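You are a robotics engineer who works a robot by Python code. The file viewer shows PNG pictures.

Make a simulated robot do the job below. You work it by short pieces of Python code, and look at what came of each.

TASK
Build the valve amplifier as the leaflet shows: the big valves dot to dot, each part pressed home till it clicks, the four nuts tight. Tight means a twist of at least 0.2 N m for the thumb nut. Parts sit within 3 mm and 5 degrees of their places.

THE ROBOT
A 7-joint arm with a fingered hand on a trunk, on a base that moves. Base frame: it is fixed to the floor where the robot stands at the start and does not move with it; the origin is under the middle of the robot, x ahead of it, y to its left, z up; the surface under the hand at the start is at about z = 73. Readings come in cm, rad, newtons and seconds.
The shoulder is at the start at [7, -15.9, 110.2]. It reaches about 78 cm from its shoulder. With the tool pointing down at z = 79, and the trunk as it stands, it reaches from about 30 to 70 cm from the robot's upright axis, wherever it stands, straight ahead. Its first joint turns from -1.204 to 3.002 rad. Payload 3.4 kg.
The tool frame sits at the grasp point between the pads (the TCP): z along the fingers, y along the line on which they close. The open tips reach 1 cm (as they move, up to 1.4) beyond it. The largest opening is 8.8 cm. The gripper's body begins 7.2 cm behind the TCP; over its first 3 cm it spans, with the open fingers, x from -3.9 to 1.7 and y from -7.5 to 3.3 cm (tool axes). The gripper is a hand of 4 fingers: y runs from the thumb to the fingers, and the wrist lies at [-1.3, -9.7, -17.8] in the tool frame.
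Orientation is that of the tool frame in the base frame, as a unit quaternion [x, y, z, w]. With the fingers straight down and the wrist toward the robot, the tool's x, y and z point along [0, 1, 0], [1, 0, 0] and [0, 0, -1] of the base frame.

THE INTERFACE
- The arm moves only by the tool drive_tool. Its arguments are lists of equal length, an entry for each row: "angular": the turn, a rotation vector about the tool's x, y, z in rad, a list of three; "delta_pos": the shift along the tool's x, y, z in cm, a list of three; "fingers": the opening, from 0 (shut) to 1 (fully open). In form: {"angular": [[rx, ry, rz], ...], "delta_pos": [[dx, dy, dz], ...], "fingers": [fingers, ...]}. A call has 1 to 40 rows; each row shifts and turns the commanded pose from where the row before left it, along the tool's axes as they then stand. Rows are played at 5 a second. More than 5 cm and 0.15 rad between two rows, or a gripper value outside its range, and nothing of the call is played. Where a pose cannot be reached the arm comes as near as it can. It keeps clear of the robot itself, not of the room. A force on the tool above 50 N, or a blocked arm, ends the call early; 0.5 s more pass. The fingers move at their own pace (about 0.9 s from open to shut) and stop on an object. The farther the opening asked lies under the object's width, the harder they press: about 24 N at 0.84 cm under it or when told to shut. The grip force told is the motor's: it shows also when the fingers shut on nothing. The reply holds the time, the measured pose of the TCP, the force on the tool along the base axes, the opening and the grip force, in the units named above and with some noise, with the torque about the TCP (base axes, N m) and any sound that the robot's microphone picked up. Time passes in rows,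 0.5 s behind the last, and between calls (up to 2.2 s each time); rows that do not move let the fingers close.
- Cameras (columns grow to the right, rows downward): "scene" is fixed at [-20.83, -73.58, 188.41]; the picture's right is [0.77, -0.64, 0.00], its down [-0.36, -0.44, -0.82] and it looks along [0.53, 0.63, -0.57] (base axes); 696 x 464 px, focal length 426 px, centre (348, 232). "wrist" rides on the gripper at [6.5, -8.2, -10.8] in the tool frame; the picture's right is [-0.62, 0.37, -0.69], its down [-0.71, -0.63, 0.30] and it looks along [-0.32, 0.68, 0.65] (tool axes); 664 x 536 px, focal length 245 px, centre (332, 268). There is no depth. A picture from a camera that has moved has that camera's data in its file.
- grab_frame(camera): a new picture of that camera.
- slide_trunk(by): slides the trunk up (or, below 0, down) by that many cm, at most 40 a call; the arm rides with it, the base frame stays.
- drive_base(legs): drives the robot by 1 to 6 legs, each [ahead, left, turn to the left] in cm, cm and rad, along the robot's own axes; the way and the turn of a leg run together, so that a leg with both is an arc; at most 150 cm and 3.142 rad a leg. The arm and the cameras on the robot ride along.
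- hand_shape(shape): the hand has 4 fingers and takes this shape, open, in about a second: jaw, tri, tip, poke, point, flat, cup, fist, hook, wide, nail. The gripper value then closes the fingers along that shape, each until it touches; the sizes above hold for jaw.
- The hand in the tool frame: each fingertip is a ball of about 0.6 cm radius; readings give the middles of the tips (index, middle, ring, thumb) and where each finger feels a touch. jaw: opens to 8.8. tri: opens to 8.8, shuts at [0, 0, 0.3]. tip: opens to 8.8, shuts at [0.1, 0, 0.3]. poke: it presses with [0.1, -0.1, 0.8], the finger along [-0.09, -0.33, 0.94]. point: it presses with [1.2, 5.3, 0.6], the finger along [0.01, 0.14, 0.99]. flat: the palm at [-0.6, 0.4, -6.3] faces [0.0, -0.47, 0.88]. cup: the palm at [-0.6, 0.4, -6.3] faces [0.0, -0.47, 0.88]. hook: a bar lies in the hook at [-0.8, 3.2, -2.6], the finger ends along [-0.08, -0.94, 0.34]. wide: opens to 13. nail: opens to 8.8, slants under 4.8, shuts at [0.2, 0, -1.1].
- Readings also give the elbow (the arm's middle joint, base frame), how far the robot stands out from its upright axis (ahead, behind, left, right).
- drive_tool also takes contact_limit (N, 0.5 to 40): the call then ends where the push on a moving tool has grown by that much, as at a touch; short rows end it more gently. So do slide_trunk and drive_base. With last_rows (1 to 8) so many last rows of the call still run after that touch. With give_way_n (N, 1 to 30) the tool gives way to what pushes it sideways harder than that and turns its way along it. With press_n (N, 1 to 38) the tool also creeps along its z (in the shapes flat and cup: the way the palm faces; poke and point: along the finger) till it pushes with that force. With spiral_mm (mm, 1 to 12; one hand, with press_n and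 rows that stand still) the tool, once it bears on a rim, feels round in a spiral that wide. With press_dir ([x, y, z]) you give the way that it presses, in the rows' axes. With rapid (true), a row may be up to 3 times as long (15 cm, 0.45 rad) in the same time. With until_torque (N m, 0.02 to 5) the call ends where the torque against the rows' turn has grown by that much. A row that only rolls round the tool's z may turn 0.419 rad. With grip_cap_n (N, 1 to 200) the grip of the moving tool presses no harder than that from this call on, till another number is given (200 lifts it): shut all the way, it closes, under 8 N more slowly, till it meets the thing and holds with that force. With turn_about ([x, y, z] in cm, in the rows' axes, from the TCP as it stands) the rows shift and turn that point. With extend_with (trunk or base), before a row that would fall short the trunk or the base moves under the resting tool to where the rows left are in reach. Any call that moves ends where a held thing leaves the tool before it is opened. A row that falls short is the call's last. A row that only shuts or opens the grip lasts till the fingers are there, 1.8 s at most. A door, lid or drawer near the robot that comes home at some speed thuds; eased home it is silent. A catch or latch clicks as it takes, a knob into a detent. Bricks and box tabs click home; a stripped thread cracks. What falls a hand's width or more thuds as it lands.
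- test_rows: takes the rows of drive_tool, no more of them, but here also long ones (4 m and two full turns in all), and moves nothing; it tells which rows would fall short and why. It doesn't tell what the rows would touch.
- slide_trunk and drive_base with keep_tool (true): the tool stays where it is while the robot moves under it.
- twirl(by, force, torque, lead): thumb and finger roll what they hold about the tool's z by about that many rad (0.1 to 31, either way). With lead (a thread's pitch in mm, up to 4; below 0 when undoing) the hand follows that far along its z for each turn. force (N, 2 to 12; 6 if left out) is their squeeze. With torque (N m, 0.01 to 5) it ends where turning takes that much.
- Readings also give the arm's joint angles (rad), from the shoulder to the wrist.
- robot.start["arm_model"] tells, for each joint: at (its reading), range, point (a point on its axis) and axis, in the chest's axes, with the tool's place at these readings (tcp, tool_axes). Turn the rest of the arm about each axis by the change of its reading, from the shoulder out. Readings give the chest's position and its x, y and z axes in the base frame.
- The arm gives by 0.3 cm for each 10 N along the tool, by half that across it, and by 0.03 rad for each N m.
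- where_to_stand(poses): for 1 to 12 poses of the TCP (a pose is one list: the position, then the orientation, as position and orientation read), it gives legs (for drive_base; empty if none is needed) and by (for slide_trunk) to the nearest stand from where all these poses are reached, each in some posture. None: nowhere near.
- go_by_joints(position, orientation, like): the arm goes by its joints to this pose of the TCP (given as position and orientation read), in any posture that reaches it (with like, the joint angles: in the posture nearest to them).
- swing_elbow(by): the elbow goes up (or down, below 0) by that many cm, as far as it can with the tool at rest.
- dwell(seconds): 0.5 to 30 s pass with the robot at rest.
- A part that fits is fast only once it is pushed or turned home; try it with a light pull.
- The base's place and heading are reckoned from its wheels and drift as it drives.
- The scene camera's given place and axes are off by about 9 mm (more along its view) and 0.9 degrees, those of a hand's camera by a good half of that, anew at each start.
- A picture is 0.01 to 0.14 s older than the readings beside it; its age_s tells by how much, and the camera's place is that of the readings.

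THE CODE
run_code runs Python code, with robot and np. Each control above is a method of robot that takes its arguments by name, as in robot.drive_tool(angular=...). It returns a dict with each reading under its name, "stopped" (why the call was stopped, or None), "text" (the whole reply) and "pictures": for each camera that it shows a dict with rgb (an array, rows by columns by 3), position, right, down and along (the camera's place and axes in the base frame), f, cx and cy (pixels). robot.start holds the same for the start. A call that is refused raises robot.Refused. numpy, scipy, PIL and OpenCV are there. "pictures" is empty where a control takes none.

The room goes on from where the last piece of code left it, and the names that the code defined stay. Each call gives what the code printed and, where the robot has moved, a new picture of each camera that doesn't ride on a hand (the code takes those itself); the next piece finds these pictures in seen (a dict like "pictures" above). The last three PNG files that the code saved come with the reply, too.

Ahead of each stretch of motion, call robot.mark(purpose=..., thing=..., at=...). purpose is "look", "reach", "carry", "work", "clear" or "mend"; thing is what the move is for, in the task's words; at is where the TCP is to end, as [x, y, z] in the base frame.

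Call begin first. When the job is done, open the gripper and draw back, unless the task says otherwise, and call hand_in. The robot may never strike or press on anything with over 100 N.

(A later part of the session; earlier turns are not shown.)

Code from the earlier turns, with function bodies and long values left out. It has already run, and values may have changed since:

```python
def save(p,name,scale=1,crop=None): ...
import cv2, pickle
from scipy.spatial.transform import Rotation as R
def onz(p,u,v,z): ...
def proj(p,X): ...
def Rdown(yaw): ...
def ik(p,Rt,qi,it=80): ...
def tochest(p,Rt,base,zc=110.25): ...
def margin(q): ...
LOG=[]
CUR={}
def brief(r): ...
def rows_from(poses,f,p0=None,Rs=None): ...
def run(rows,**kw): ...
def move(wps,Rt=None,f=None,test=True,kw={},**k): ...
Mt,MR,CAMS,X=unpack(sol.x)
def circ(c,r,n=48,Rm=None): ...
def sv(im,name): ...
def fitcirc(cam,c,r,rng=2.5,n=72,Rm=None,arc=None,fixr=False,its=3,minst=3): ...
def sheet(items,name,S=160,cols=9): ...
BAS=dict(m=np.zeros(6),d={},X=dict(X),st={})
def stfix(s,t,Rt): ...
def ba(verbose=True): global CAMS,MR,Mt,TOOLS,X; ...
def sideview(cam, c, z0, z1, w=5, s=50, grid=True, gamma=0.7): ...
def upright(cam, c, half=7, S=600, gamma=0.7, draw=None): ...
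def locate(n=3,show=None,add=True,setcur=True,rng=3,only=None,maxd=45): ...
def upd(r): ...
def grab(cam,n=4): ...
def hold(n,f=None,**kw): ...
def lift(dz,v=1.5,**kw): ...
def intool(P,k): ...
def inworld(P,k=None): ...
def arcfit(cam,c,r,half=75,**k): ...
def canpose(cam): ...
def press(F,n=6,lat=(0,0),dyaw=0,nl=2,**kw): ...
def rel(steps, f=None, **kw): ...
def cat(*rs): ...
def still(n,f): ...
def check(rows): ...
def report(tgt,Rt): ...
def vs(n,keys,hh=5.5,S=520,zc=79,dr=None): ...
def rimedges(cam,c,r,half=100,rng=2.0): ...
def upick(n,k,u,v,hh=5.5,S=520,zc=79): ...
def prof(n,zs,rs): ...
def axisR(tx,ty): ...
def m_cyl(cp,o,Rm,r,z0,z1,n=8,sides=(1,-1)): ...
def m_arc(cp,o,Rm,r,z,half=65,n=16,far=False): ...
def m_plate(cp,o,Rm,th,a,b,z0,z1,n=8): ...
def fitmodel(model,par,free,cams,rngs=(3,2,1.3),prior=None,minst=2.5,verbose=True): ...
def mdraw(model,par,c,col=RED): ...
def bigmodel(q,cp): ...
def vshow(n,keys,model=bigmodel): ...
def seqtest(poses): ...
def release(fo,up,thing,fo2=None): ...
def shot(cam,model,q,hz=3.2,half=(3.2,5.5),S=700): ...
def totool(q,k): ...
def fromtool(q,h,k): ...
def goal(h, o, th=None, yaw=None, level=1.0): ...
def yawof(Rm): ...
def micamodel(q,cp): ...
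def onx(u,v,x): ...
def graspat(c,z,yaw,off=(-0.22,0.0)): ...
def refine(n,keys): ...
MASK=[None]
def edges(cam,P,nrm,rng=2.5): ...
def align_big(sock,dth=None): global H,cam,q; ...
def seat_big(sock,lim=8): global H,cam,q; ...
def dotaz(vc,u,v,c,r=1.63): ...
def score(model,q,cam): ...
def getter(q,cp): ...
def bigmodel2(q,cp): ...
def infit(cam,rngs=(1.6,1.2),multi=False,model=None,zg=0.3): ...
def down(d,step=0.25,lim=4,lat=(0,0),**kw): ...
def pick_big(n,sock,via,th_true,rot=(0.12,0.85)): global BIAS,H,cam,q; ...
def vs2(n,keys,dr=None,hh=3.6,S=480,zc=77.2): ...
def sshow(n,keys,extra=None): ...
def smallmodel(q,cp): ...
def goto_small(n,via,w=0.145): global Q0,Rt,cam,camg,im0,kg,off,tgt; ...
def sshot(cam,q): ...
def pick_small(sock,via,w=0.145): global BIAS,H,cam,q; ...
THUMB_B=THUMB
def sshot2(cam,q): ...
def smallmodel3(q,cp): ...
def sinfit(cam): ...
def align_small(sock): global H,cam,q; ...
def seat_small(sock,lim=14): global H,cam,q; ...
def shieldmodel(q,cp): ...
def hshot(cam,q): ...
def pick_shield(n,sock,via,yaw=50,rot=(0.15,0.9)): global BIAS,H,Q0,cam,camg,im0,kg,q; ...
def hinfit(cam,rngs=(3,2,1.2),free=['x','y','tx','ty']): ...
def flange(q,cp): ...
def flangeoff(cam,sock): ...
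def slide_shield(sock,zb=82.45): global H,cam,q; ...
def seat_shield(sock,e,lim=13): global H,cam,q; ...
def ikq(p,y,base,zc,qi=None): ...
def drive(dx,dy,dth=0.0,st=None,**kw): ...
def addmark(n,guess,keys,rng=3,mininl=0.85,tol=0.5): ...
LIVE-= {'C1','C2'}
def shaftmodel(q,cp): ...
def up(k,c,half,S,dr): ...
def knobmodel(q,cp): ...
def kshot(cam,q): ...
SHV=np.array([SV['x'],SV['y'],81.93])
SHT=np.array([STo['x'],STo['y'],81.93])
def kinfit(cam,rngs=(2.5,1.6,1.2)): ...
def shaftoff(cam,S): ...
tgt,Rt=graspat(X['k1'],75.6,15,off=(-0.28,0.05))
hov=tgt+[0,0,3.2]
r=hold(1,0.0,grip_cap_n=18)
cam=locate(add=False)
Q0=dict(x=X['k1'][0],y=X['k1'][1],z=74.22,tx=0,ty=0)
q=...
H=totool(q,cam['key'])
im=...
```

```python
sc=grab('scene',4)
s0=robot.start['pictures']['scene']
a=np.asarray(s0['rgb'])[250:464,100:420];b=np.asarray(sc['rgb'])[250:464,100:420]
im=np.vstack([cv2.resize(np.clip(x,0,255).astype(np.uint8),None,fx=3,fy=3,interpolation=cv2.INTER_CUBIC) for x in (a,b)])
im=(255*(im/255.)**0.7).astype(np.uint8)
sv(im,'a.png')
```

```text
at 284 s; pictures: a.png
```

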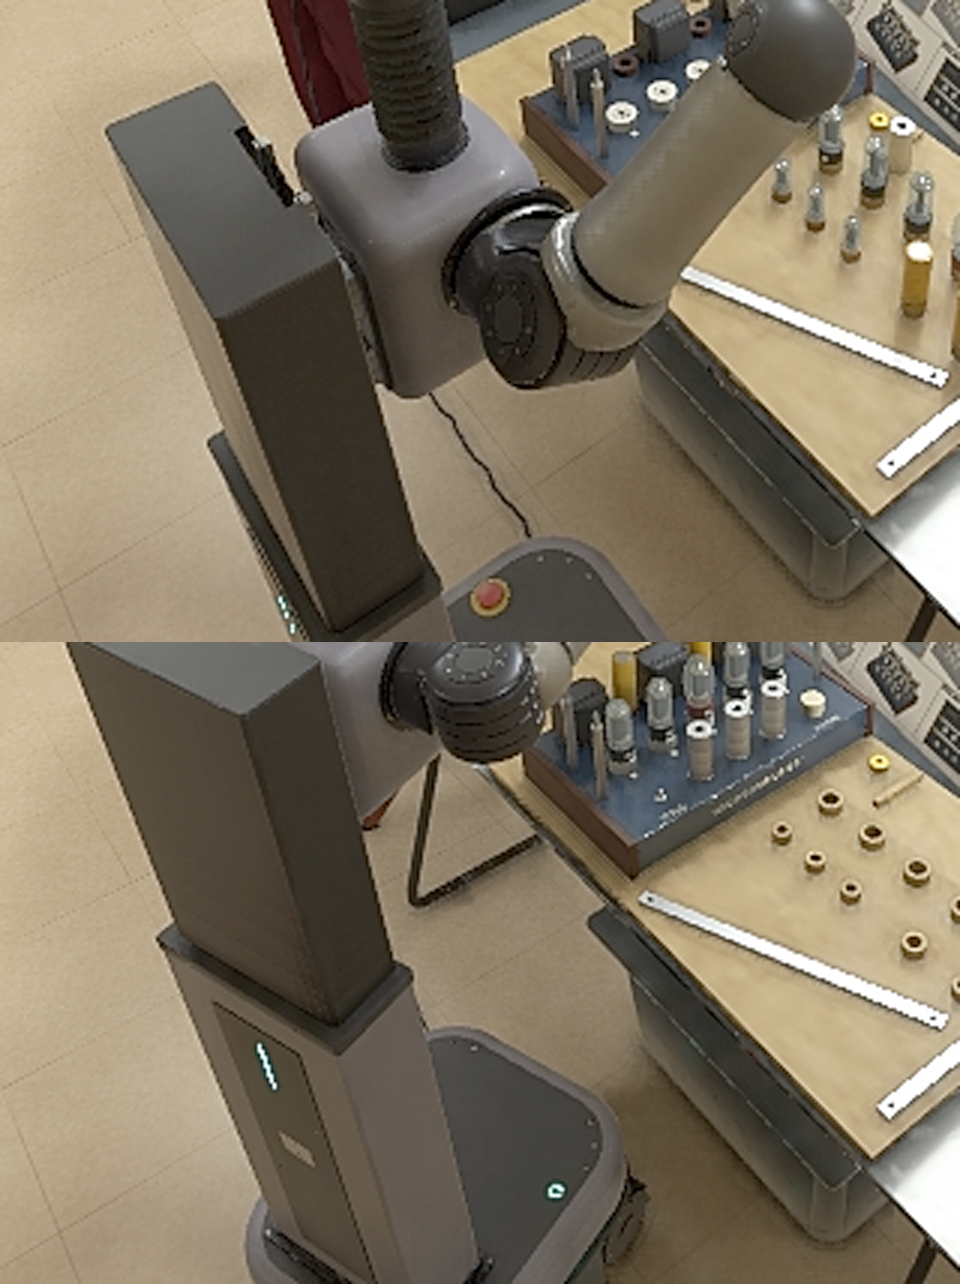

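```python
print(onz(s0,243,382,0),onz(s0,276,428,0))
qA=np.array(CUR['r']['joint angles'])
def mg(p,y,base,zc,seeds=None):
    best=(-1,None)
    for qi in seeds or [np.array([2.2,0.8,0.5,1.7,1.5,0.5,-2.2]) if y>0 else np.array([2.2,0.4,0.8,1.6,1.8,1.3,-0.6])]:
        q,e=ik(*tochest(p,Rdown(y),base,zc),qi,70)
        if e<5e-3 and margin(q)>best[0]: best=(margin(q),q)
    return best
P_={'tone_lo':((39.3,18,82),70),'tone_hi':((39.3,18,97),70),'A':((39,-5.2,75),22.8),'A_hi':((42,0,97),0),'B-':((52.4,-25.4,75),-90),'B+':((52.4,-25.4,75),90),
    'f-':((51.35,22.9,93),-88.8),'b-':((51.2,29.15,98),-88.8),'f+':((51.35,22.9,93),91.2),'b+':((51.2,29.15,98),91.2)}
import time;t0=time.time()
print(list(P_))
for base in [(0,0,0),(0,12,0),(0,20,0),(0,0,0.35),(0,8,0.35),(2,12,0.35),(0,20,0.35),(0,0,0.7),(0,10,0.7)]:
    for zc in (110.3,120.3):
        print(base,zc,' '.join('%5.2f'%mg(p,y,base,zc)[0] for p,y in P_.values()))
print(time.time()-t0)
```

```text
[25.07132982 66.79325194  0.        ] [24.86623271 34.37634263  0.        ]
['tone_lo', 'tone_hi', 'A', 'A_hi', 'B-', 'B+', 'f-', 'b-', 'f+', 'b+']
(0, 0, 0) 110.3  0.34  0.24  0.27  0.25  0.80 -1.00 -1.00 -1.00 -1.00 -1.00
(0, 0, 0) 120.3  0.34  0.22  0.56  0.26  0.69 -1.00 -1.00 -1.00 -1.00 -1.00
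(0, 12, 0) 110.3  0.45  0.04  0.27  0.11  0.94 -1.00 -1.00 -1.00 -1.00 -1.00
(0, 12, 0) 120.3  0.64  0.40  0.56  0.11  0.89 -1.00 -1.00 -1.00 -1.00 -1.00
(0, 20, 0) 110.3  0.36 -1.00  0.38  0.12  1.03 -1.00  0.24  0.02 -1.00 -1.00
(0, 20, 0) 120.3  0.56 -1.00  0.66  0.13  0.66 -1.00  0.19  0.01 -1.00 -1.00
(0, 0, 0.35) 110.3  0.46  0.40  0.10  0.02  0.86 -1.00 -1.00 -1.00 -1.00 -1.00
(0, 0, 0.35) 120.3  0.65  0.40  0.41  0.03  1.05 -1.00 -1.00 -1.00 -1.00 -1.00
(0, 8, 0.35) 110.3  0.28  0.22  0.12 -1.00  0.88 -1.00  0.21 -1.00 -1.00 -1.00
(0, 8, 0.35) 120.3  0.48  0.22  0.43 -1.00  1.14 -1.00  0.30 -1.00 -1.00 -1.00
(2, 12, 0.35) 110.3  0.15  0.08  0.11 -1.00  0.74 -1.00  0.29  0.11 -1.00 -1.00
(2, 12, 0.35) 120.3  0.36  0.09  0.42 -1.00  1.18 -1.00  0.43  0.26 -1.00 -1.00
(0, 20, 0.35) 110.3  0.16 -1.00  0.31 -1.00  0.88 -1.00  0.37  0.22 -1.00 -1.00
(0, 20, 0.35) 120.3  0.38 -1.00  0.60 -1.00  0.94 -1.00  0.53  0.38 -1.00 -1.00
(0, 0, 0.7) 110.3  0.23  0.16  0.01 -1.00  0.35 -1.00  0.20 -1.00 -1.00 -1.00
(0, 0, 0.7) 120.3  0.43  0.17  0.33 -1.00  1.01 -1.00  0.34 -1.00 -1.00 -1.00
(0, 10, 0.7) 110.3  0.07 -1.00  0.12 -1.00  0.35 -1.00  0.33  0.17 -1.00 -1.00
(0, 10, 0.7) 120.3  0.29  0.00  0.18 -1.00  0.41 -1.00  0.50  0.34 -1.00 -1.00
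5.51170539855957
at 284 s; pictures: none, as the robot has not moved
```

```python
def mgy(p,ys,base,zc): 
    v=[mg(p,y,base,zc)[0] for y in ys];i=int(np.argmax(v));return v[i],ys[i]
import itertools
res=[]
t0=time.time()
for bx,by,th,zc in itertools.product((-2,1,4),(12,16,20),(0.15,0.35,0.55),(115.3,120.3)):
    b=(bx,by,th)
    v=[mg((39.3,18,82),72,b,zc)[0],mg((40,18,94),72,b,zc)[0],mg((39,-5.2,75),22.8,b,zc)[0],mg((52.4,-25.4,75),-90,b,zc)[0],mg((51.35,22.9,96),-88.8,b,zc)[0],mg((51.2,29.15,96),-88.8,b,zc)[0]]
    res.append((min(v),b,zc,np.round(v,2)))
res.sort(key=lambda x:-x[0])
for x in res[:14]: print(x)
print(time.time()-t0)
```

```text
(np.float64(0.26645246187859906), (-2, 16, 0.35), 120.3, array([0.47, 0.27, 0.57, 0.94, 0.42, 0.32]))
(np.float64(0.19319081723429488), (1, 12, 0.35), 120.3, array([0.4 , 0.19, 0.44, 1.18, 0.39, 0.24]))
(np.float64(0.19287541544135278), (-2, 12, 0.55), 120.3, array([0.4 , 0.19, 0.43, 1.13, 0.43, 0.33]))
(np.float64(0.1859204015375082), (-2, 12, 0.35), 120.3, array([0.5 , 0.3 , 0.51, 1.06, 0.36, 0.19]))
(np.float64(0.17898612869710684), (1, 20, 0.15), 120.3, array([0.45, 0.18, 0.6 , 0.9 , 0.42, 0.23]))
(np.float64(0.15382188609637337), (1, 16, 0.35), 120.3, array([0.37, 0.15, 0.5 , 1.13, 0.44, 0.35]))
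(np.float64(0.14924473994826704), (1, 12, 0.35), 115.3, array([0.29, 0.15, 0.28, 1.06, 0.32, 0.21]))
(np.float64(0.14727909165836062), (-2, 12, 0.35), 115.3, array([0.39, 0.15, 0.35, 1.07, 0.29, 0.16]))
(np.float64(0.13717816883040168), (1, 20, 0.35), 120.3, array([0.35, 0.14, 0.56, 1.  , 0.49, 0.41]))
(np.float64(0.13241531224891512), (4, 20, 0.15), 120.3, array([0.35, 0.13, 0.53, 1.09, 0.44, 0.26]))
(np.float64(0.1320361584532994), (4, 16, 0.15), 120.3, array([0.38, 0.16, 0.46, 1.19, 0.33, 0.13]))
(np.float64(0.11666458650200484), (4, 16, 0.15), 115.3, array([0.26, 0.12, 0.3 , 1.1 , 0.34, 0.15]))
(np.float64(0.11465294975392837), (-2, 12, 0.55), 115.3, array([0.28, 0.11, 0.34, 0.17, 0.35, 0.26]))
(np.float64(0.09777075321248008), (1, 16, 0.35), 115.3, array([0.25, 0.1 , 0.34, 1.1 , 0.37, 0.28]))
4.056295871734619
at 284 s; pictures: none, as the robot has not moved
```

```python
tg,Rt=goal(H,SHT+[0,0,-1.2],yaw=72)
robot.mark(purpose='carry',thing='knob',at=tg.tolist())
r=move([CUR['p']+[-0.5,0,11.8]],None,None,v=3)
r=upd(robot.slide_trunk(by=10));brief(r)
r=drive(0.5-5.57,16-26.12,0.0,st=3)
cam=locate(rng=4,show='a.png');save(cam,'b.png',1.5)
```

```text
stopped: None | clock=285.9 position=[65.36, 47.07, 87.34] contact_force=[-0.1, -0.7, 0.3] wrist_torque=[-0.01, -0.05, 0.0] width=2.04 grasp_force=18.0 joint angles=[1.998, 0.086, 0.628, 1.286, 1.578, 0.648, -1.751] yaw=15.0 zaxis [ 0.003  0.    -1.   ]
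   > touch: [[0.37, 1.21, 0.14], [-0.77, 1.43, 0.42], -, [-0.13, -1.42, 0.11]]
   > joints allow a turn about the tool's z of: [1.047, -0.698]
   rows 7 err [-0.03  0.06  0.13] rot err 
stopped: None | clock=287.7 position=[65.32, 47.07, 97.18] contact_force=[0.3, -1.0, 0.3] wrist_torque=[0.0, -0.01, -0.02] width=2.04 grasp_force=18.2 joint angles=[2.004, 0.072, 0.607, 1.285, 1.595, 0.632, -1.749] yaw=15.0 zaxis [ 0.003  0.    -1.   ]
   > touch: [[0.4, 1.19, 0.27], [-0.66, 1.37, 0.3], -, [-0.14, -1.32, 0.15]]
stopped: None | clock=289.5 position=[60.18, 37.13, 97.18] contact_force=[0.5, 0.4, 0.8] wrist_torque=[0.01, 0.0, -0.02] width=2.01 grasp_force=17.7 joint angles=[2.009, 0.073, 0.607, 1.288, 1.595, 0.634, -1.749] yaw=15.0 zaxis [ 0.003  0.    -1.   ]
   > touch: [[0.53, 1.12, 0.18], [-0.64, 1.45, 0.34], -, [-0.05, -1.38, 0.18]]
[0.11, 15.91, 0.356] [0.14, 16.21, 120.51]
W89 tool [60.17 37.17 97.26] corr [-0.065 -0.174  0.016 -0.     0.     0.   ] marks [('c2', [0.0, 0.3]), ('n4', [0.1, -0.2])]
at 290 s; pictures: scene, a.png, b.png
```

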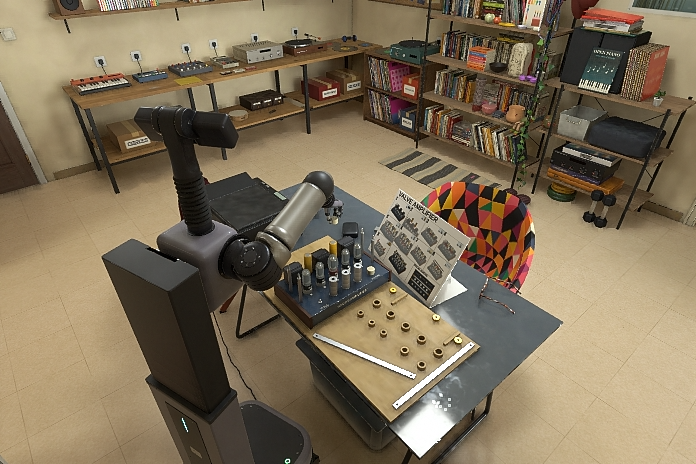

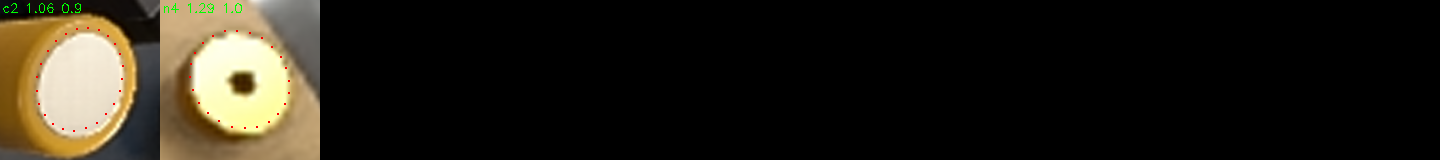

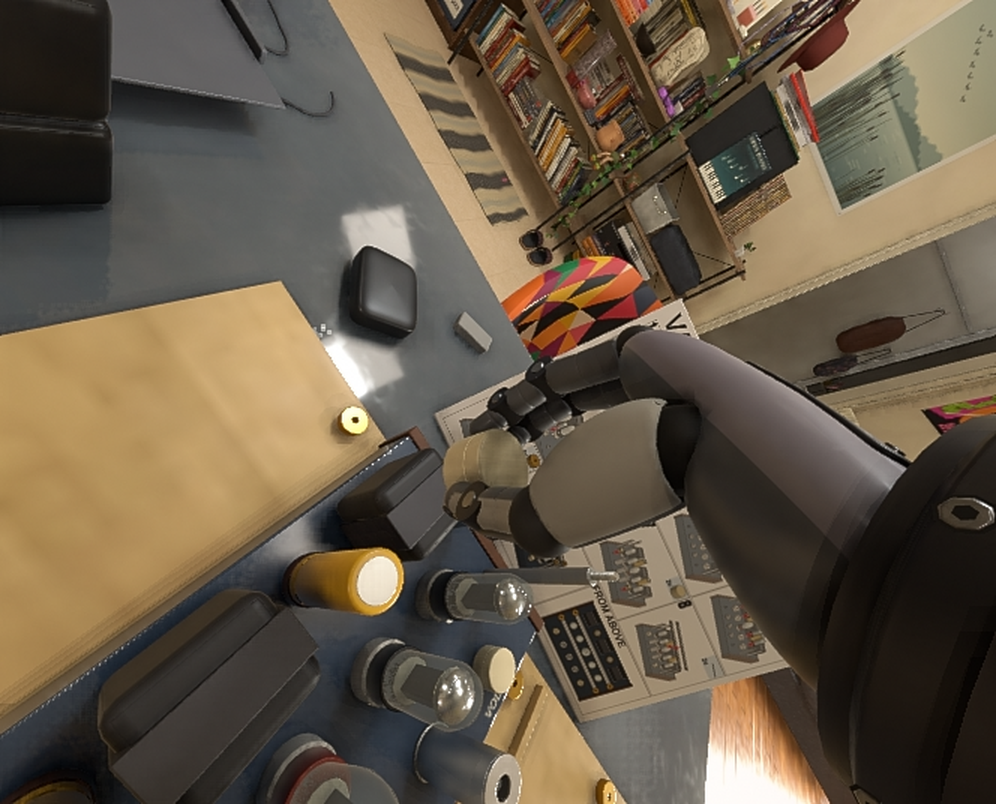

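```python
def rba():
    k=cam['key'];ba(False);c=CAMS[k];c['key']=k;CUR['p'],CUR['R']=TOOLS[k][0].copy(),TOOLS[k][1].copy();return c
cam=rba();print(BAS['st'][3])
Q0=dict(x=0,y=0,z=0,tx=0,ty=0)
q=kinfit(cam);print(q)
hov,Rt=goal(H,SHT+[0,0,3.0],yaw=72)
r=move([(hov[0]+0.3,hov[1],96.8),hov],Rt,None,rot=(0,0.75),round_=5)
cam=locate(show='b.png');cam=rba();report(hov,Rt)
q=kinfit(cam);f=shaftoff(cam,SHT)
im,vc=upright(cam,SHT+[0,0,2],half=4.5,S=800,draw=mdraw(knobmodel,q,cam)+mdraw(shaftmodel,f,cam,(0,255,0)))
sv(im,'a.png');save(cam,'c.png',1.5)
```

```text
mount [-0.3774 -0.0891  0.1606  0.0048  0.0038 -0.0066] sd [0.0199 0.0216 0.0711 0.0007 0.0006 0.0006] cost 79.7 n 808 stances {0: array([-0.08 , -0.004,  0.004]), 2: array([ 0.068,  0.161, -0.001]), 3: array([ 0.004, -0.024,  0.001])}
outliers []
[ 0.00365267 -0.02445159  0.00075833]
{'x': '60.249±0.018', 'y': '36.798±0.013', 'tx': '0.031±0.013', 'ty': '-0.031±0.010'} inl 0.48
base in tool [-0.37  0.    1.19] was [-0.34 -0.    1.19] z 96.0639655121284
{'x': np.float64(60.24863762945148), 'y': np.float64(36.7978237346967), 'z': np.float64(96.0639655121284), 'tx': np.float64(0.03122168402669498), 'ty': np.float64(-0.03108627236603704), 'th': np.float64(0.04228769584382522)}
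stopped: None | clock=293.0 position=[38.86, 18.13, 86.03] contact_force=[0.3, -0.2, 0.3] wrist_torque=[0.02, 0.01, 0.03] width=2.02 grasp_force=18.3 joint angles=[2.005, 0.969, 0.391, 2.234, 0.319, 0.279, -1.969] yaw=71.8 zaxis [ 0.     0.002 -1.   ]
   > touch: [[0.55, 1.09, 0.22], [-0.81, 1.24, 0.33], -, [-0.05, -1.41, 0.18]]
   > joints allow a turn about the tool's z of: [6.109, -3.491]
   rows 15 err [-0.05 -0.04 -0.09] rot err [ 0.001 -0.    -0.003]
W90 tool [38.78 18.09 86.12] corr [ 0.031  0.002  0.002  0.    -0.     0.   ] marks [('d1', [0.1, 0.1]), ('n1', [0.0, -0.4])]
mount [-0.3781 -0.0885  0.1609  0.0048  0.0038 -0.0066] sd [0.0198 0.0214 0.0711 0.0007 0.0006 0.0006] cost 79.8 n 812 stances {0: array([-0.081, -0.004,  0.004]), 2: array([ 0.069,  0.162, -0.001]), 3: array([ 0.038, -0.024,  0.002])}
outliers []
   err [-0.12 -0.06  0.01] rot err [ 0.001  0.    -0.001]
{'x': '39.202±0.010', 'y': '17.954±0.012', 'tx': '0.037±0.006', 'ty': '0.008±0.011'} inl 0.58
base in tool [-0.43  0.    1.19] was [-0.34 -0.    1.19] z 84.93609322943068
shaft seen off by [-0.002 -0.035]
at 293 s; pictures: scene, b.png, a.png, c.png
```

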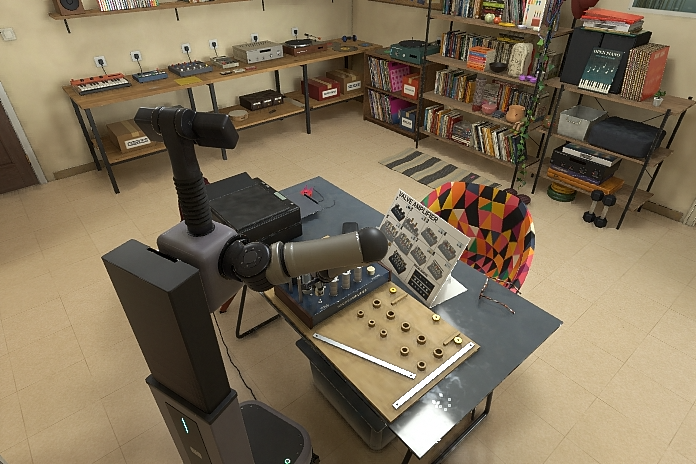

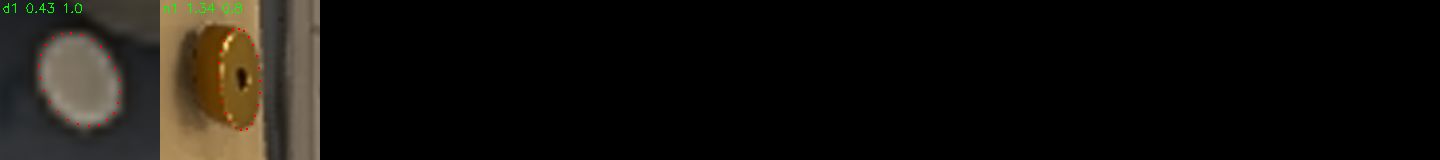

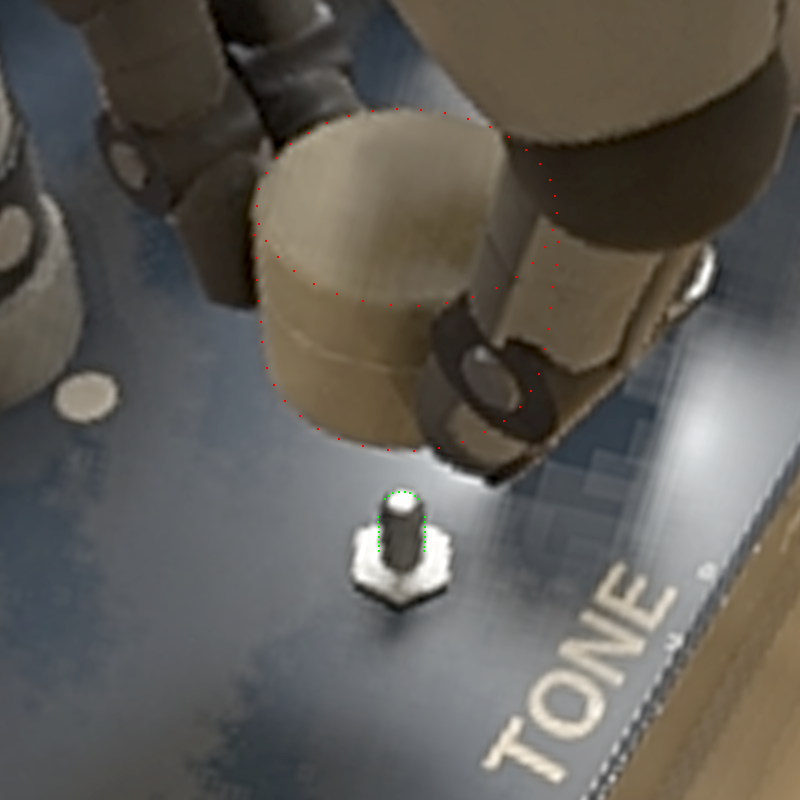

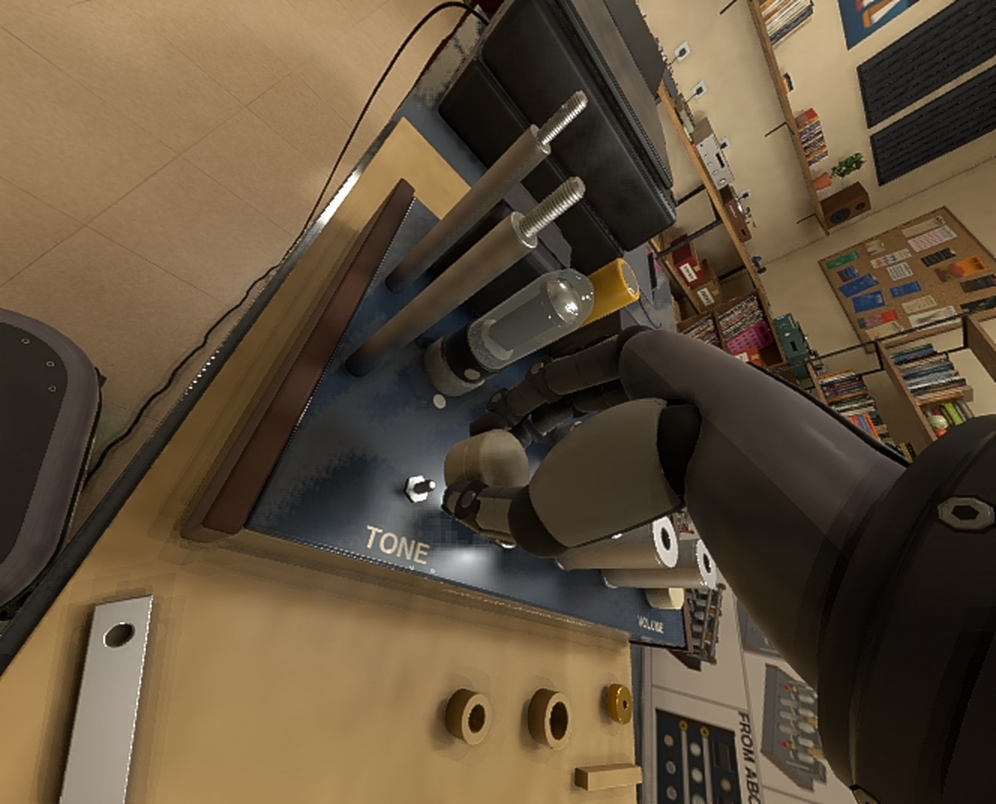

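```python
robot.mark(purpose='work',thing='knob',at=[38.83,18.14,81.9])
p=CUR['p'].copy();lat=np.array([0.04,0.05])
zs=[0.45,0.9,1.35,1.8,2.2,2.6,2.9,3.15,3.4,3.65,3.9,4.15,4.4,4.65]
r=run(rows_from([(p+np.r_[lat,-z],CUR['R']) for z in zs],[0]*len(zs)),contact_limit=12)
cam=locate();print(CUR['p']+CUR['R']@H[0])
im,vc=upright(cam,SHT+[0,0,0.5],half=4,S=700)
sv(im,'a.png');save(cam,'c.png',1.5)
```

```text
stopped: None | clock=296.3 position=[38.79, 18.18, 81.78] contact_force=[0.5, 0.2, 9.9] wrist_torque=[0.02, -0.06, -0.01] width=2.03 grasp_force=17.9 joint angles=[1.742, 0.979, 0.548, 2.122, 0.178, 0.291, -1.923] yaw=71.9 zaxis [ 0.002  0.002 -1.   ]
   > touch: [[0.47, 0.91, 0.15], [-0.85, 1.35, 0.19], -, [-0.05, -1.39, 0.17]]
   > joints allow a turn about the tool's z of: [6.283, -3.491]
   > heard: snap
W91 tool [38.77 18.21 81.83] corr [-0.016  0.033  0.023  0.     0.    -0.   ] marks [('d1', [0.1, -0.2]), ('d2', [0.0, -0.0]), ('n1', [-0.5, 0.3])]
[39.09869125 18.111445   80.63606997]
at 296 s; pictures: scene, a.png, c.png
```

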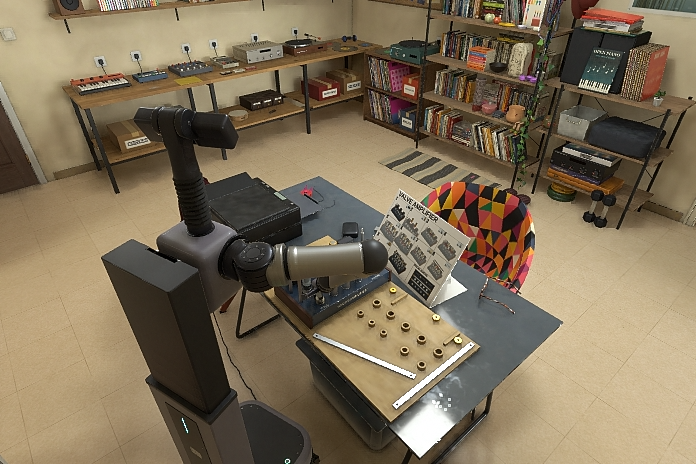

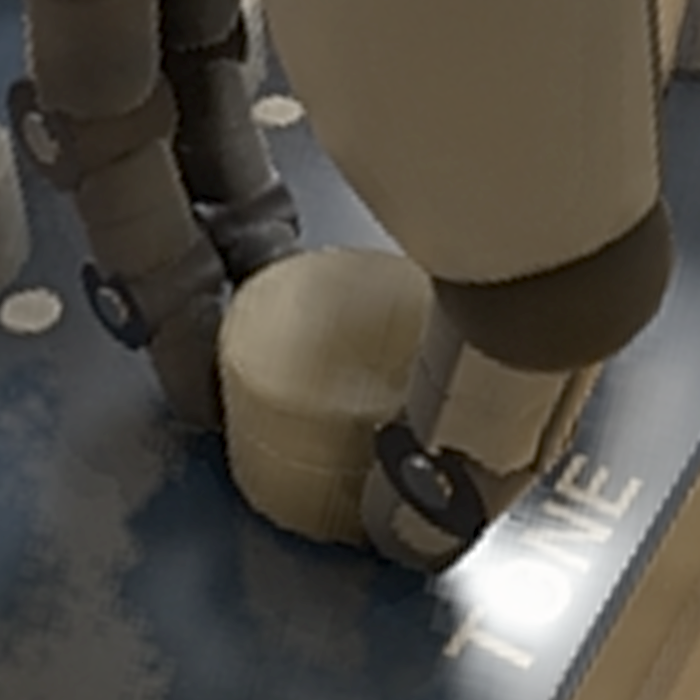

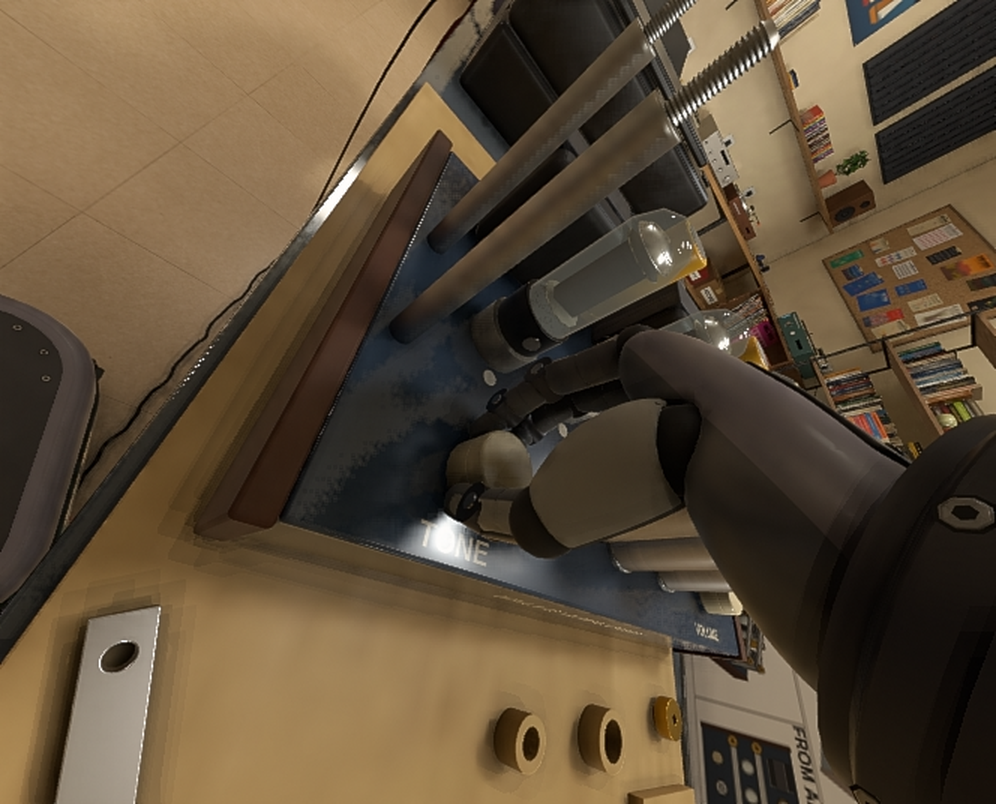

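```python
ims=[]
for k in ['W90','W91']:
    ims.append(upright(CAMS[k],(32.3,10.7,74.5),half=2.2,S=500,gamma=0.8)[0])
sv(np.hstack(ims),'a.png')
# which pictures see the rail holes well
HOL={'A1':(32.3,10.7,74.5),'A2':(45.66,-21.1,74.5),'B1':(35.2,-25.5,74.5),'B2':(69.6,-25.3,74.5),'Ac':(39,-5.2,74.5),'Bc':(52.4,-25.4,74.5)}
def inhand(uv): return (uv[0]>290 and uv[1]>210 and uv[1]<380+max(0,(uv[0]-430))*1.3 )
for n,P in HOL.items():
    L=[]
    for k,c in CAMS.items():
        v=np.array(P)-c['position']
        if v@c['along']<2 or not k.startswith('W'): continue
        uv=proj(c,np.array(P))
        if 10<uv[0]<654 and 10<uv[1]<526 and not inhand(uv): L.append((round(float(np.linalg.norm(v)),1),k,np.round(uv).astype(int).tolist()))
    print(n,sorted(L)[:10])
```

```text
A1 [(18.1, 'W91', [96, 425]), (22.3, 'W90', [92, 415])]
A2 [(20.0, 'W18', [246, 398]), (24.1, 'W11', [323, 415]), (24.2, 'W10', [322, 413]), (25.3, 'W17', [211, 400]), (27.1, 'W28', [200, 524]), (27.7, 'W12', [291, 410]), (30.9, 'W4', [270, 404]), (42.4, 'W3', [308, 504]), (56.8, 'W0', [274, 433])]
B1 [(37.8, 'W60', [451, 457]), (39.8, 'W59', [416, 450]), (43.0, 'W44', [439, 422]), (43.1, 'W55', [469, 438]), (45.0, 'W54', [436, 434]), (45.5, 'W43', [404, 420]), (47.6, 'W39', [457, 431]), (50.1, 'W38', [424, 428]), (50.2, 'W48', [448, 419]), (53.0, 'W34', [472, 447])]
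B2 [(31.3, 'W28', [284, 253]), (33.2, 'W18', [334, 198]), (35.9, 'W44', [343, 196]), (39.5, 'W65', [461, 497]), (41.4, 'W60', [392, 200]), (41.7, 'W64', [415, 479]), (65.1, 'W2', [384, 449]), (83.1, 'W1', [384, 502])]
Ac [(21.3, 'W60', [312, 509]), (24.6, 'W59', [275, 490]), (25.2, 'W55', [372, 467]), (26.9, 'W4', [10, 488]), (28.3, 'W54', [333, 457]), (29.8, 'W49', [407, 440]), (31.7, 'W39', [378, 521]), (32.4, 'W48', [369, 431]), (35.2, 'W38', [338, 504]), (35.5, 'W34', [404, 500])]
Bc [(23.3, 'W29', [298, 417]), (26.0, 'W23', [336, 474]), (27.6, 'W28', [266, 412]), (28.1, 'W17', [275, 337]), (31.0, 'W22', [285, 458]), (45.7, 'W3', [344, 452]), (60.6, 'W0', [305, 409])]
at 296 s; pictures: a.png
```

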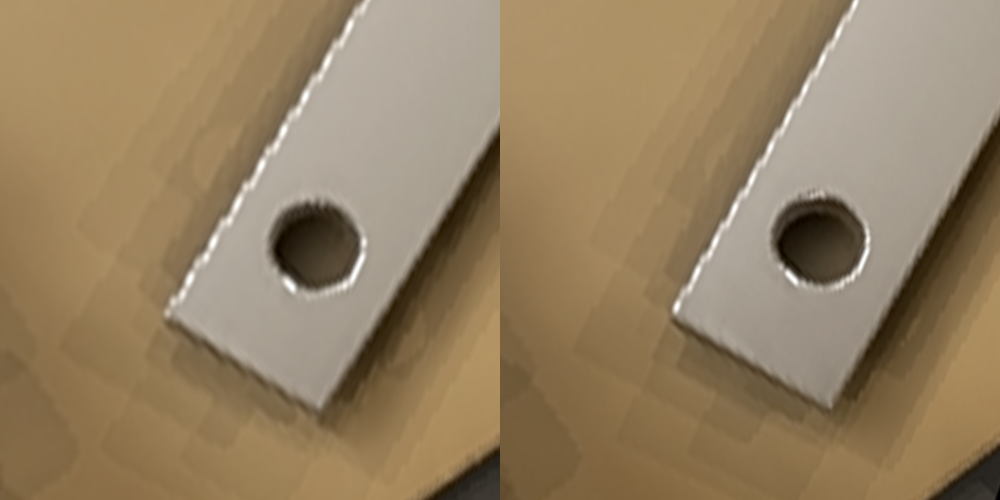

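```python
L=[('W18','A2'),('W11','A2'),('W28','A2'),('W60','Ac'),('W55','Ac'),('W29','Bc'),('W28','B2'),('W18','B2'),('W44','B2'),('W60','B1'),('W44','B1'),('W43','B1')]
ims=[]
for k,n in L:
    im=upright(CAMS[k],HOL[n],half=2.5,S=360,gamma=0.8)[0];cv2.putText(im,k+' '+n,(5,18),0,0.6,(255,0,0),2);ims.append(im)
sv(np.vstack([np.hstack(ims[i:i+4]) for i in (0,4,8)]),'a.png')
```

```text
at 296 s; pictures: a.png
```

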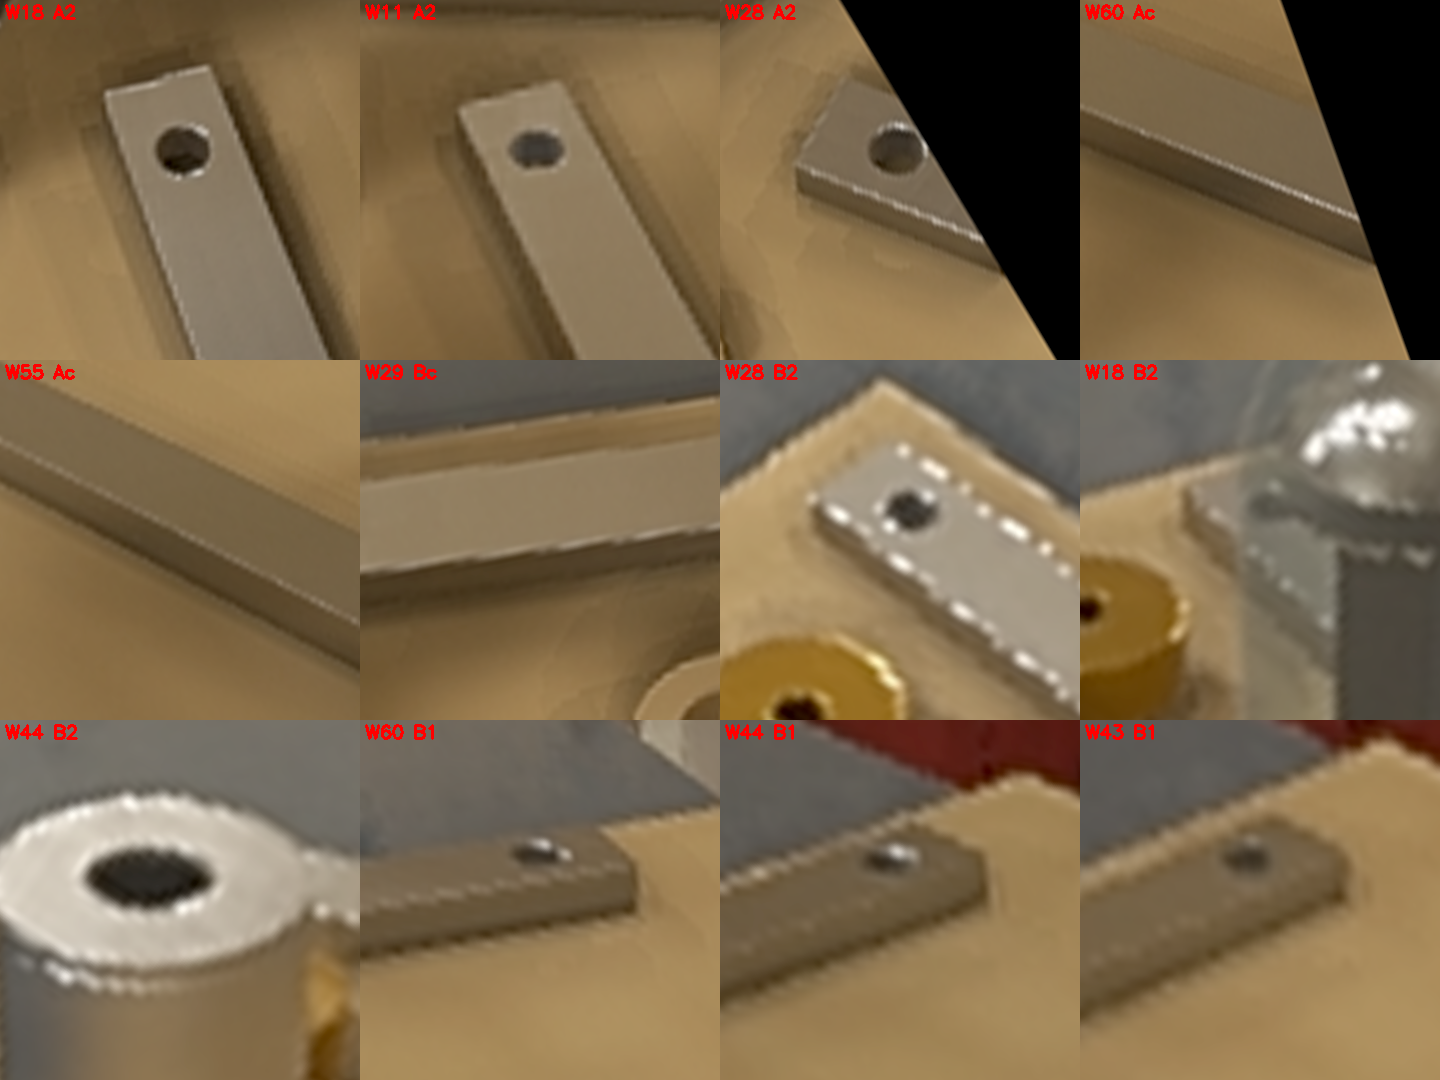

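```python
def postmodel(q,cp):
    o=np.array([q['x'],q['y'],0]);Rm=np.eye(3)
    return m_cyl(cp,o,Rm,q['r'],q['zs']-4.0,q['zs']-0.3,n=12)+m_arc(cp,o,Rm,q['r']-0.02,q['zs'],half=70,n=8)+m_cyl(cp,o,Rm,q['rs'],q['zs']+0.5,q['zt']-0.25,n=6)+m_arc(cp,o,Rm,q['rs']-0.03,q['zt'],half=50,n=6,far=True)
PO={'FF':(68.5,23.25),'FB':(68.35,29.5),'NF':(34.2,22.5),'NB':(34.1,28.8)}
VW={}
for n,(x,y) in PO.items():
    L=[]
    for k,c in CAMS.items():
        if not k.startswith('W') or k not in TOOLS: continue
        ok=True
        for z in (88,93.6):
            P=np.array([x,y,z]);v=P-c['position'];uv=proj(c,P)
            if v@c['along']<2 or not(5<uv[0]<659 and 5<uv[1]<531) or inhand(uv): ok=False
        if ok and np.linalg.norm(v)<27: L.append((round(float(np.linalg.norm(v)),1),k,int(np.degrees(np.arctan2(v[1],v[0])))))
    VW[n]=sorted(L)[:10];print(n,VW[n])
rows=[]
for n,(x,y) in PO.items():
    q=dict(x=x,y=y,r=0.55,rs=0.3,zs=91.7,zt=93.6);ims=[]
    for d,k,a in VW[n][:8]:
        im=upright(CAMS[k],(x,y,91.5),half=(1.5,3),S=330,draw=mdraw(postmodel,q,CAMS[k]))[0];cv2.putText(im,k,(5,18),0,0.6,(255,0,0),2);ims.append(cv2.resize(im,(165,330)))
    while len(ims)<8: ims.append(np.zeros((330,165,3),np.uint8))
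    rows.append(np.hstack(ims))
sv(np.vstack(rows),'a.png')
```

```text
FF []
FB [(18.7, 'W82', 36), (19.4, 'W83', 35), (23.2, 'W86', 36), (24.3, 'W78', 24), (25.1, 'W51', 31), (26.0, 'W77', 25)]
NF [(8.2, 'W61', 101), (8.4, 'W46', 48), (9.3, 'W45', 44), (11.1, 'W91', 69), (11.6, 'W90', 70), (11.9, 'W66', 100)]
NB [(10.1, 'W41', 100), (10.5, 'W40', 103), (12.4, 'W46', 72), (12.9, 'W45', 71), (16.1, 'W66', 95), (17.5, 'W90', 77)]
at 296 s; pictures: a.png
```

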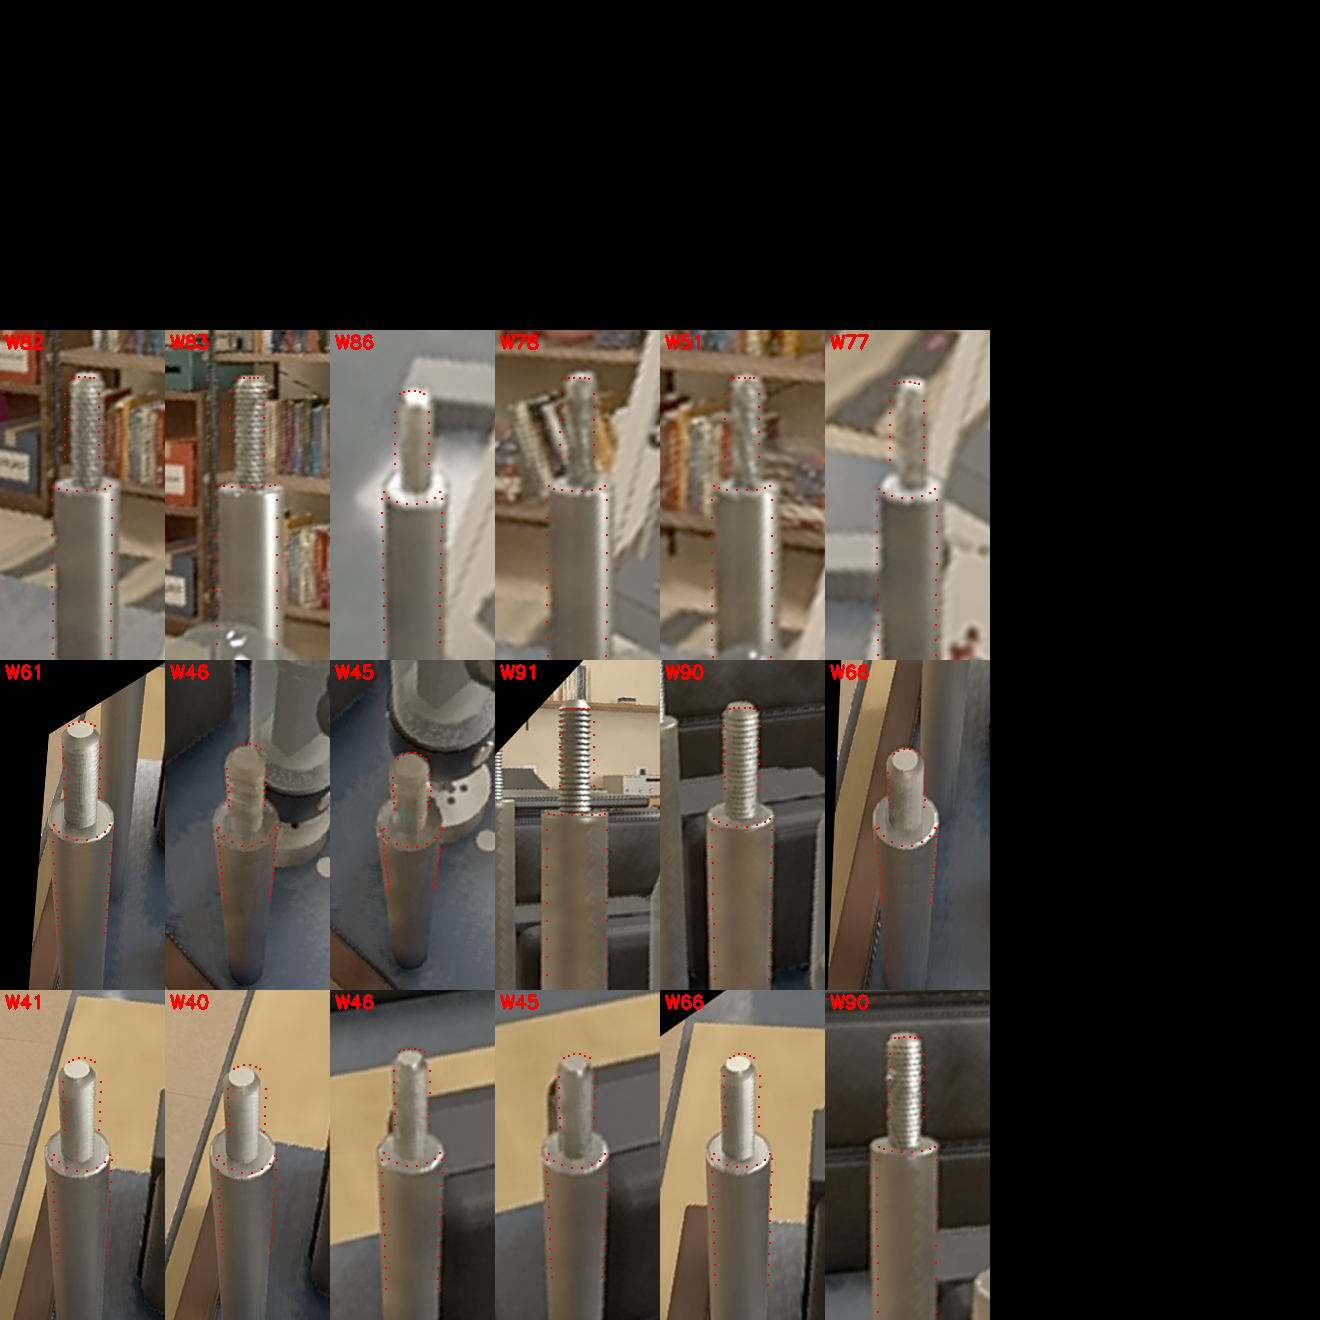

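```python
VW['FF']=[(0,k,0) for k in ['W84','W85','W86','W82','W77','W78']]
PF={}
for n,(x,y) in PO.items():
    cams=[CAMS[k] for d,k,a in VW[n]]
    if n=='FB': cams+= [CAMS['W89'],CAMS['W84']]
    q=dict(x=x,y=y,r=0.58,rs=0.29,zs=91.7,zt=93.7)
    PF[n]=fitmodel(postmodel,q,['x','y','r','zs','zt'],cams,rngs=(2.5,1.6,1.2),prior=dict(r=0.03,zs=0.1,zt=0.1))
print([ (n,np.round(X[n],2)) for n in ['d1','d3','d5']],SHT,SHV)
def railmodel(q,cp,side=True):
    Rm=R.from_euler('ZYX',[q['az'],q.get('pitch',0),q.get('roll',0)],degrees=True).as_matrix();o=np.array([q['x'],q['y'],q['z']])  # o: middle of top face
    out=[];Lh=q['L']/2;w=q['w']/2;l=Rm.T@(cp-o)
    xs=np.linspace(-Lh-0.8,Lh+0.8,48)
    for s in (1,-1):
        vis=l[1]*s>w+0.5
        z=-q['t'] if vis else 0
        out.append((o+np.c_[xs,np.full(48,s*w),np.full(48,z)]@Rm.T,np.tile(Rm[:,0],(48,1))))
    for s in (1,-1):
        a=np.linspace(0,2*np.pi,20,endpoint=False)
        out.append((o+np.c_[s*Lh+q['rh']*np.cos(a),q['rh']*np.sin(a),0*a]@Rm.T,np.c_[-np.sin(a),np.cos(a),0*a]@Rm.T))
        ys=np.linspace(-w+0.15,w-0.15,8);vis=l[0]*s>Lh+q['e']+0.5
        out.append((o+np.c_[np.full(8,s*(Lh+q['e'])),ys,np.full(8,-q['t'] if vis else 0)]@Rm.T,np.tile(Rm[:,1],(8,1))))
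    return out
for n,ks in [('A1',['W90','W91']),('A2',['W18','W11','W10','W17','W28']),('B1',['W60','W59','W44','W43']),('B2',['W28'])]:
    for k in ks:
        c=CAMS[k];P=np.array(HOL[n]);uv=proj(c,P);g=onz(c,uv[0],uv[1],74.82)
        f=fitcirc(c,g if n[0]=='A' else np.r_[P[:2],74.82],0.4,rng=3)
        if f: print(n,k,np.round(f['c'],2),round(f['r'],2),round(f['inl'],2))
```

```text
{'x': '68.485±0.019', 'y': '23.266±0.007', 'r': '0.554±0.004', 'zs': '91.697±0.009', 'zt': '93.692±0.006'} inl 0.52
{'x': '68.373±0.014', 'y': '29.427±0.009', 'r': '0.585±0.004', 'zs': '91.707±0.008', 'zt': '93.651±0.005'} inl 0.57
{'x': '34.163±0.001', 'y': '22.520±0.003', 'r': '0.600±0.001', 'zs': '91.656±0.005', 'zt': '93.614±0.004'} inl 0.73
{'x': '34.023±0.001', 'y': '28.714±0.005', 'r': '0.598±0.001', 'zs': '91.679±0.007', 'zt': '93.638±0.006'} inl 0.83
[('d1', array([39.13, 23.38, 80.52])), ('d3', array([51.33, 23.63, 80.52])), ('d5', array([63.52, 23.89, 80.52]))] [39.23972499 18.03309051 81.93      ] [63.63349138 18.55174881 81.93      ]
A1 W90 [32.27 10.71 74.82] 0.36 0.32
A1 W91 [32.2  10.67 74.82] 0.42 0.25
A2 W18 [ 45.43 -20.45  74.82] 0.65 0.21
A2 W11 [ 45.5  -20.44  74.82] 0.64 0.31
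A2 W10 [ 45.53 -20.6   74.82] 0.57 0.28
A2 W17 [ 45.65 -21.33  74.82] 0.36 1.0
A2 W28 [ 45.73 -20.83  74.82] 0.46 0.26
B1 W60 [ 34.97 -26.3   74.82] 0.31 0.83
B1 W59 [ 35.16 -25.68  74.82] 0.03 0.9
B1 W44 [ 34.79 -26.08  74.82] 0.0 0.93
B1 W43 [ 35.14 -25.7   74.82] 0.01 0.88
B2 W28 [ 69.67 -25.58  74.82] 0.34 0.92
at 296 s; pictures: none, as the robot has not moved
```

```python
RA=dict(x=38.95,y=-5.3,z=74.82,az=112.7,L=34.4,w=1.6,t=0.6,rh=0.39,e=1.2)
ka=['W90','W91','W18','W11','W10','W17','W28','W60','W59','W55','W54']
MASK[0]=np.array([[290,280],[330,235],[420,212],[664,270],[664,536],[545,536],[545,450],[455,345],[370,385],[285,380]])
HANDMASK=MASK[0]
RA=fitmodel(railmodel,RA,['x','y','az'],[CAMS[k] for k in ka],rngs=(3,2,1.3))
RA=fitmodel(railmodel,RA,['x','y','az','z','L','w','t','rh','e'],[CAMS[k] for k in ka],rngs=(1.5,1.2),prior=dict(z=.1,L=.2,w=.1,t=.1,rh=.05,e=.2))
RB=dict(RA,x=52.3,y=-25.9,az=1.1)
kb=['W28','W29','W23','W17','W22','W60','W59','W44','W43','W18']
RB=fitmodel(railmodel,RB,['x','y','az'],[CAMS[k] for k in kb],rngs=(3,2,1.3))
MASK[0]=None
def rend(q,s): 
    Rm=R.from_euler('ZYX',[q['az'],q.get('pitch',0),q.get('roll',0)],degrees=True).as_matrix();return np.array([q['x'],q['y'],q['z']])+Rm[:,0]*s*q['L']/2
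L=[('W91',RA,1),('W18',RA,-1),('W28',RA,-1),('W60',RA,0),('W29',RB,0),('W28',RB,1),('W60',RB,-1),('W44',RB,-1)]
ims=[upright(CAMS[k],rend(q,s),half=2.5,S=360,gamma=0.8,draw=mdraw(railmodel,q,CAMS[k]))[0] for k,q,s in L]
sv(np.vstack([np.hstack(ims[i:i+4]) for i in (0,4)]),'a.png')
T=np.array([np.array([t for t in l['fingertips']]) for l in LOG if l.get('shape')=='tri' and l['grasp_force']>10 and l['width']<1.7])
print(len(T),np.round(T.mean(0),2))
```

```text
{'x': '38.869±0.005', 'y': '-5.586±0.005', 'az': '112.925±0.020'} inl 0.11
{'x': '38.829±0.004', 'y': '-5.494±0.004', 'az': '113.393±0.015', 'z': '75.079±0.008', 'L': '34.293±0.010', 'w': '1.588±0.008', 't': '0.728±0.013', 'rh': '0.357±0.003', 'e': '1.172±0.007'} inl 0.24
{'x': '52.361±0.006', 'y': '-25.828±0.006', 'az': '1.413±0.024'} inl 0.23
10 [[ 0.73  0.8   0.29]
 [-0.73  1.17  0.35]
 [-2.08 -0.38 -5.46]
 [ 0.04 -1.4   0.25]]
at 296 s; pictures: a.png
```

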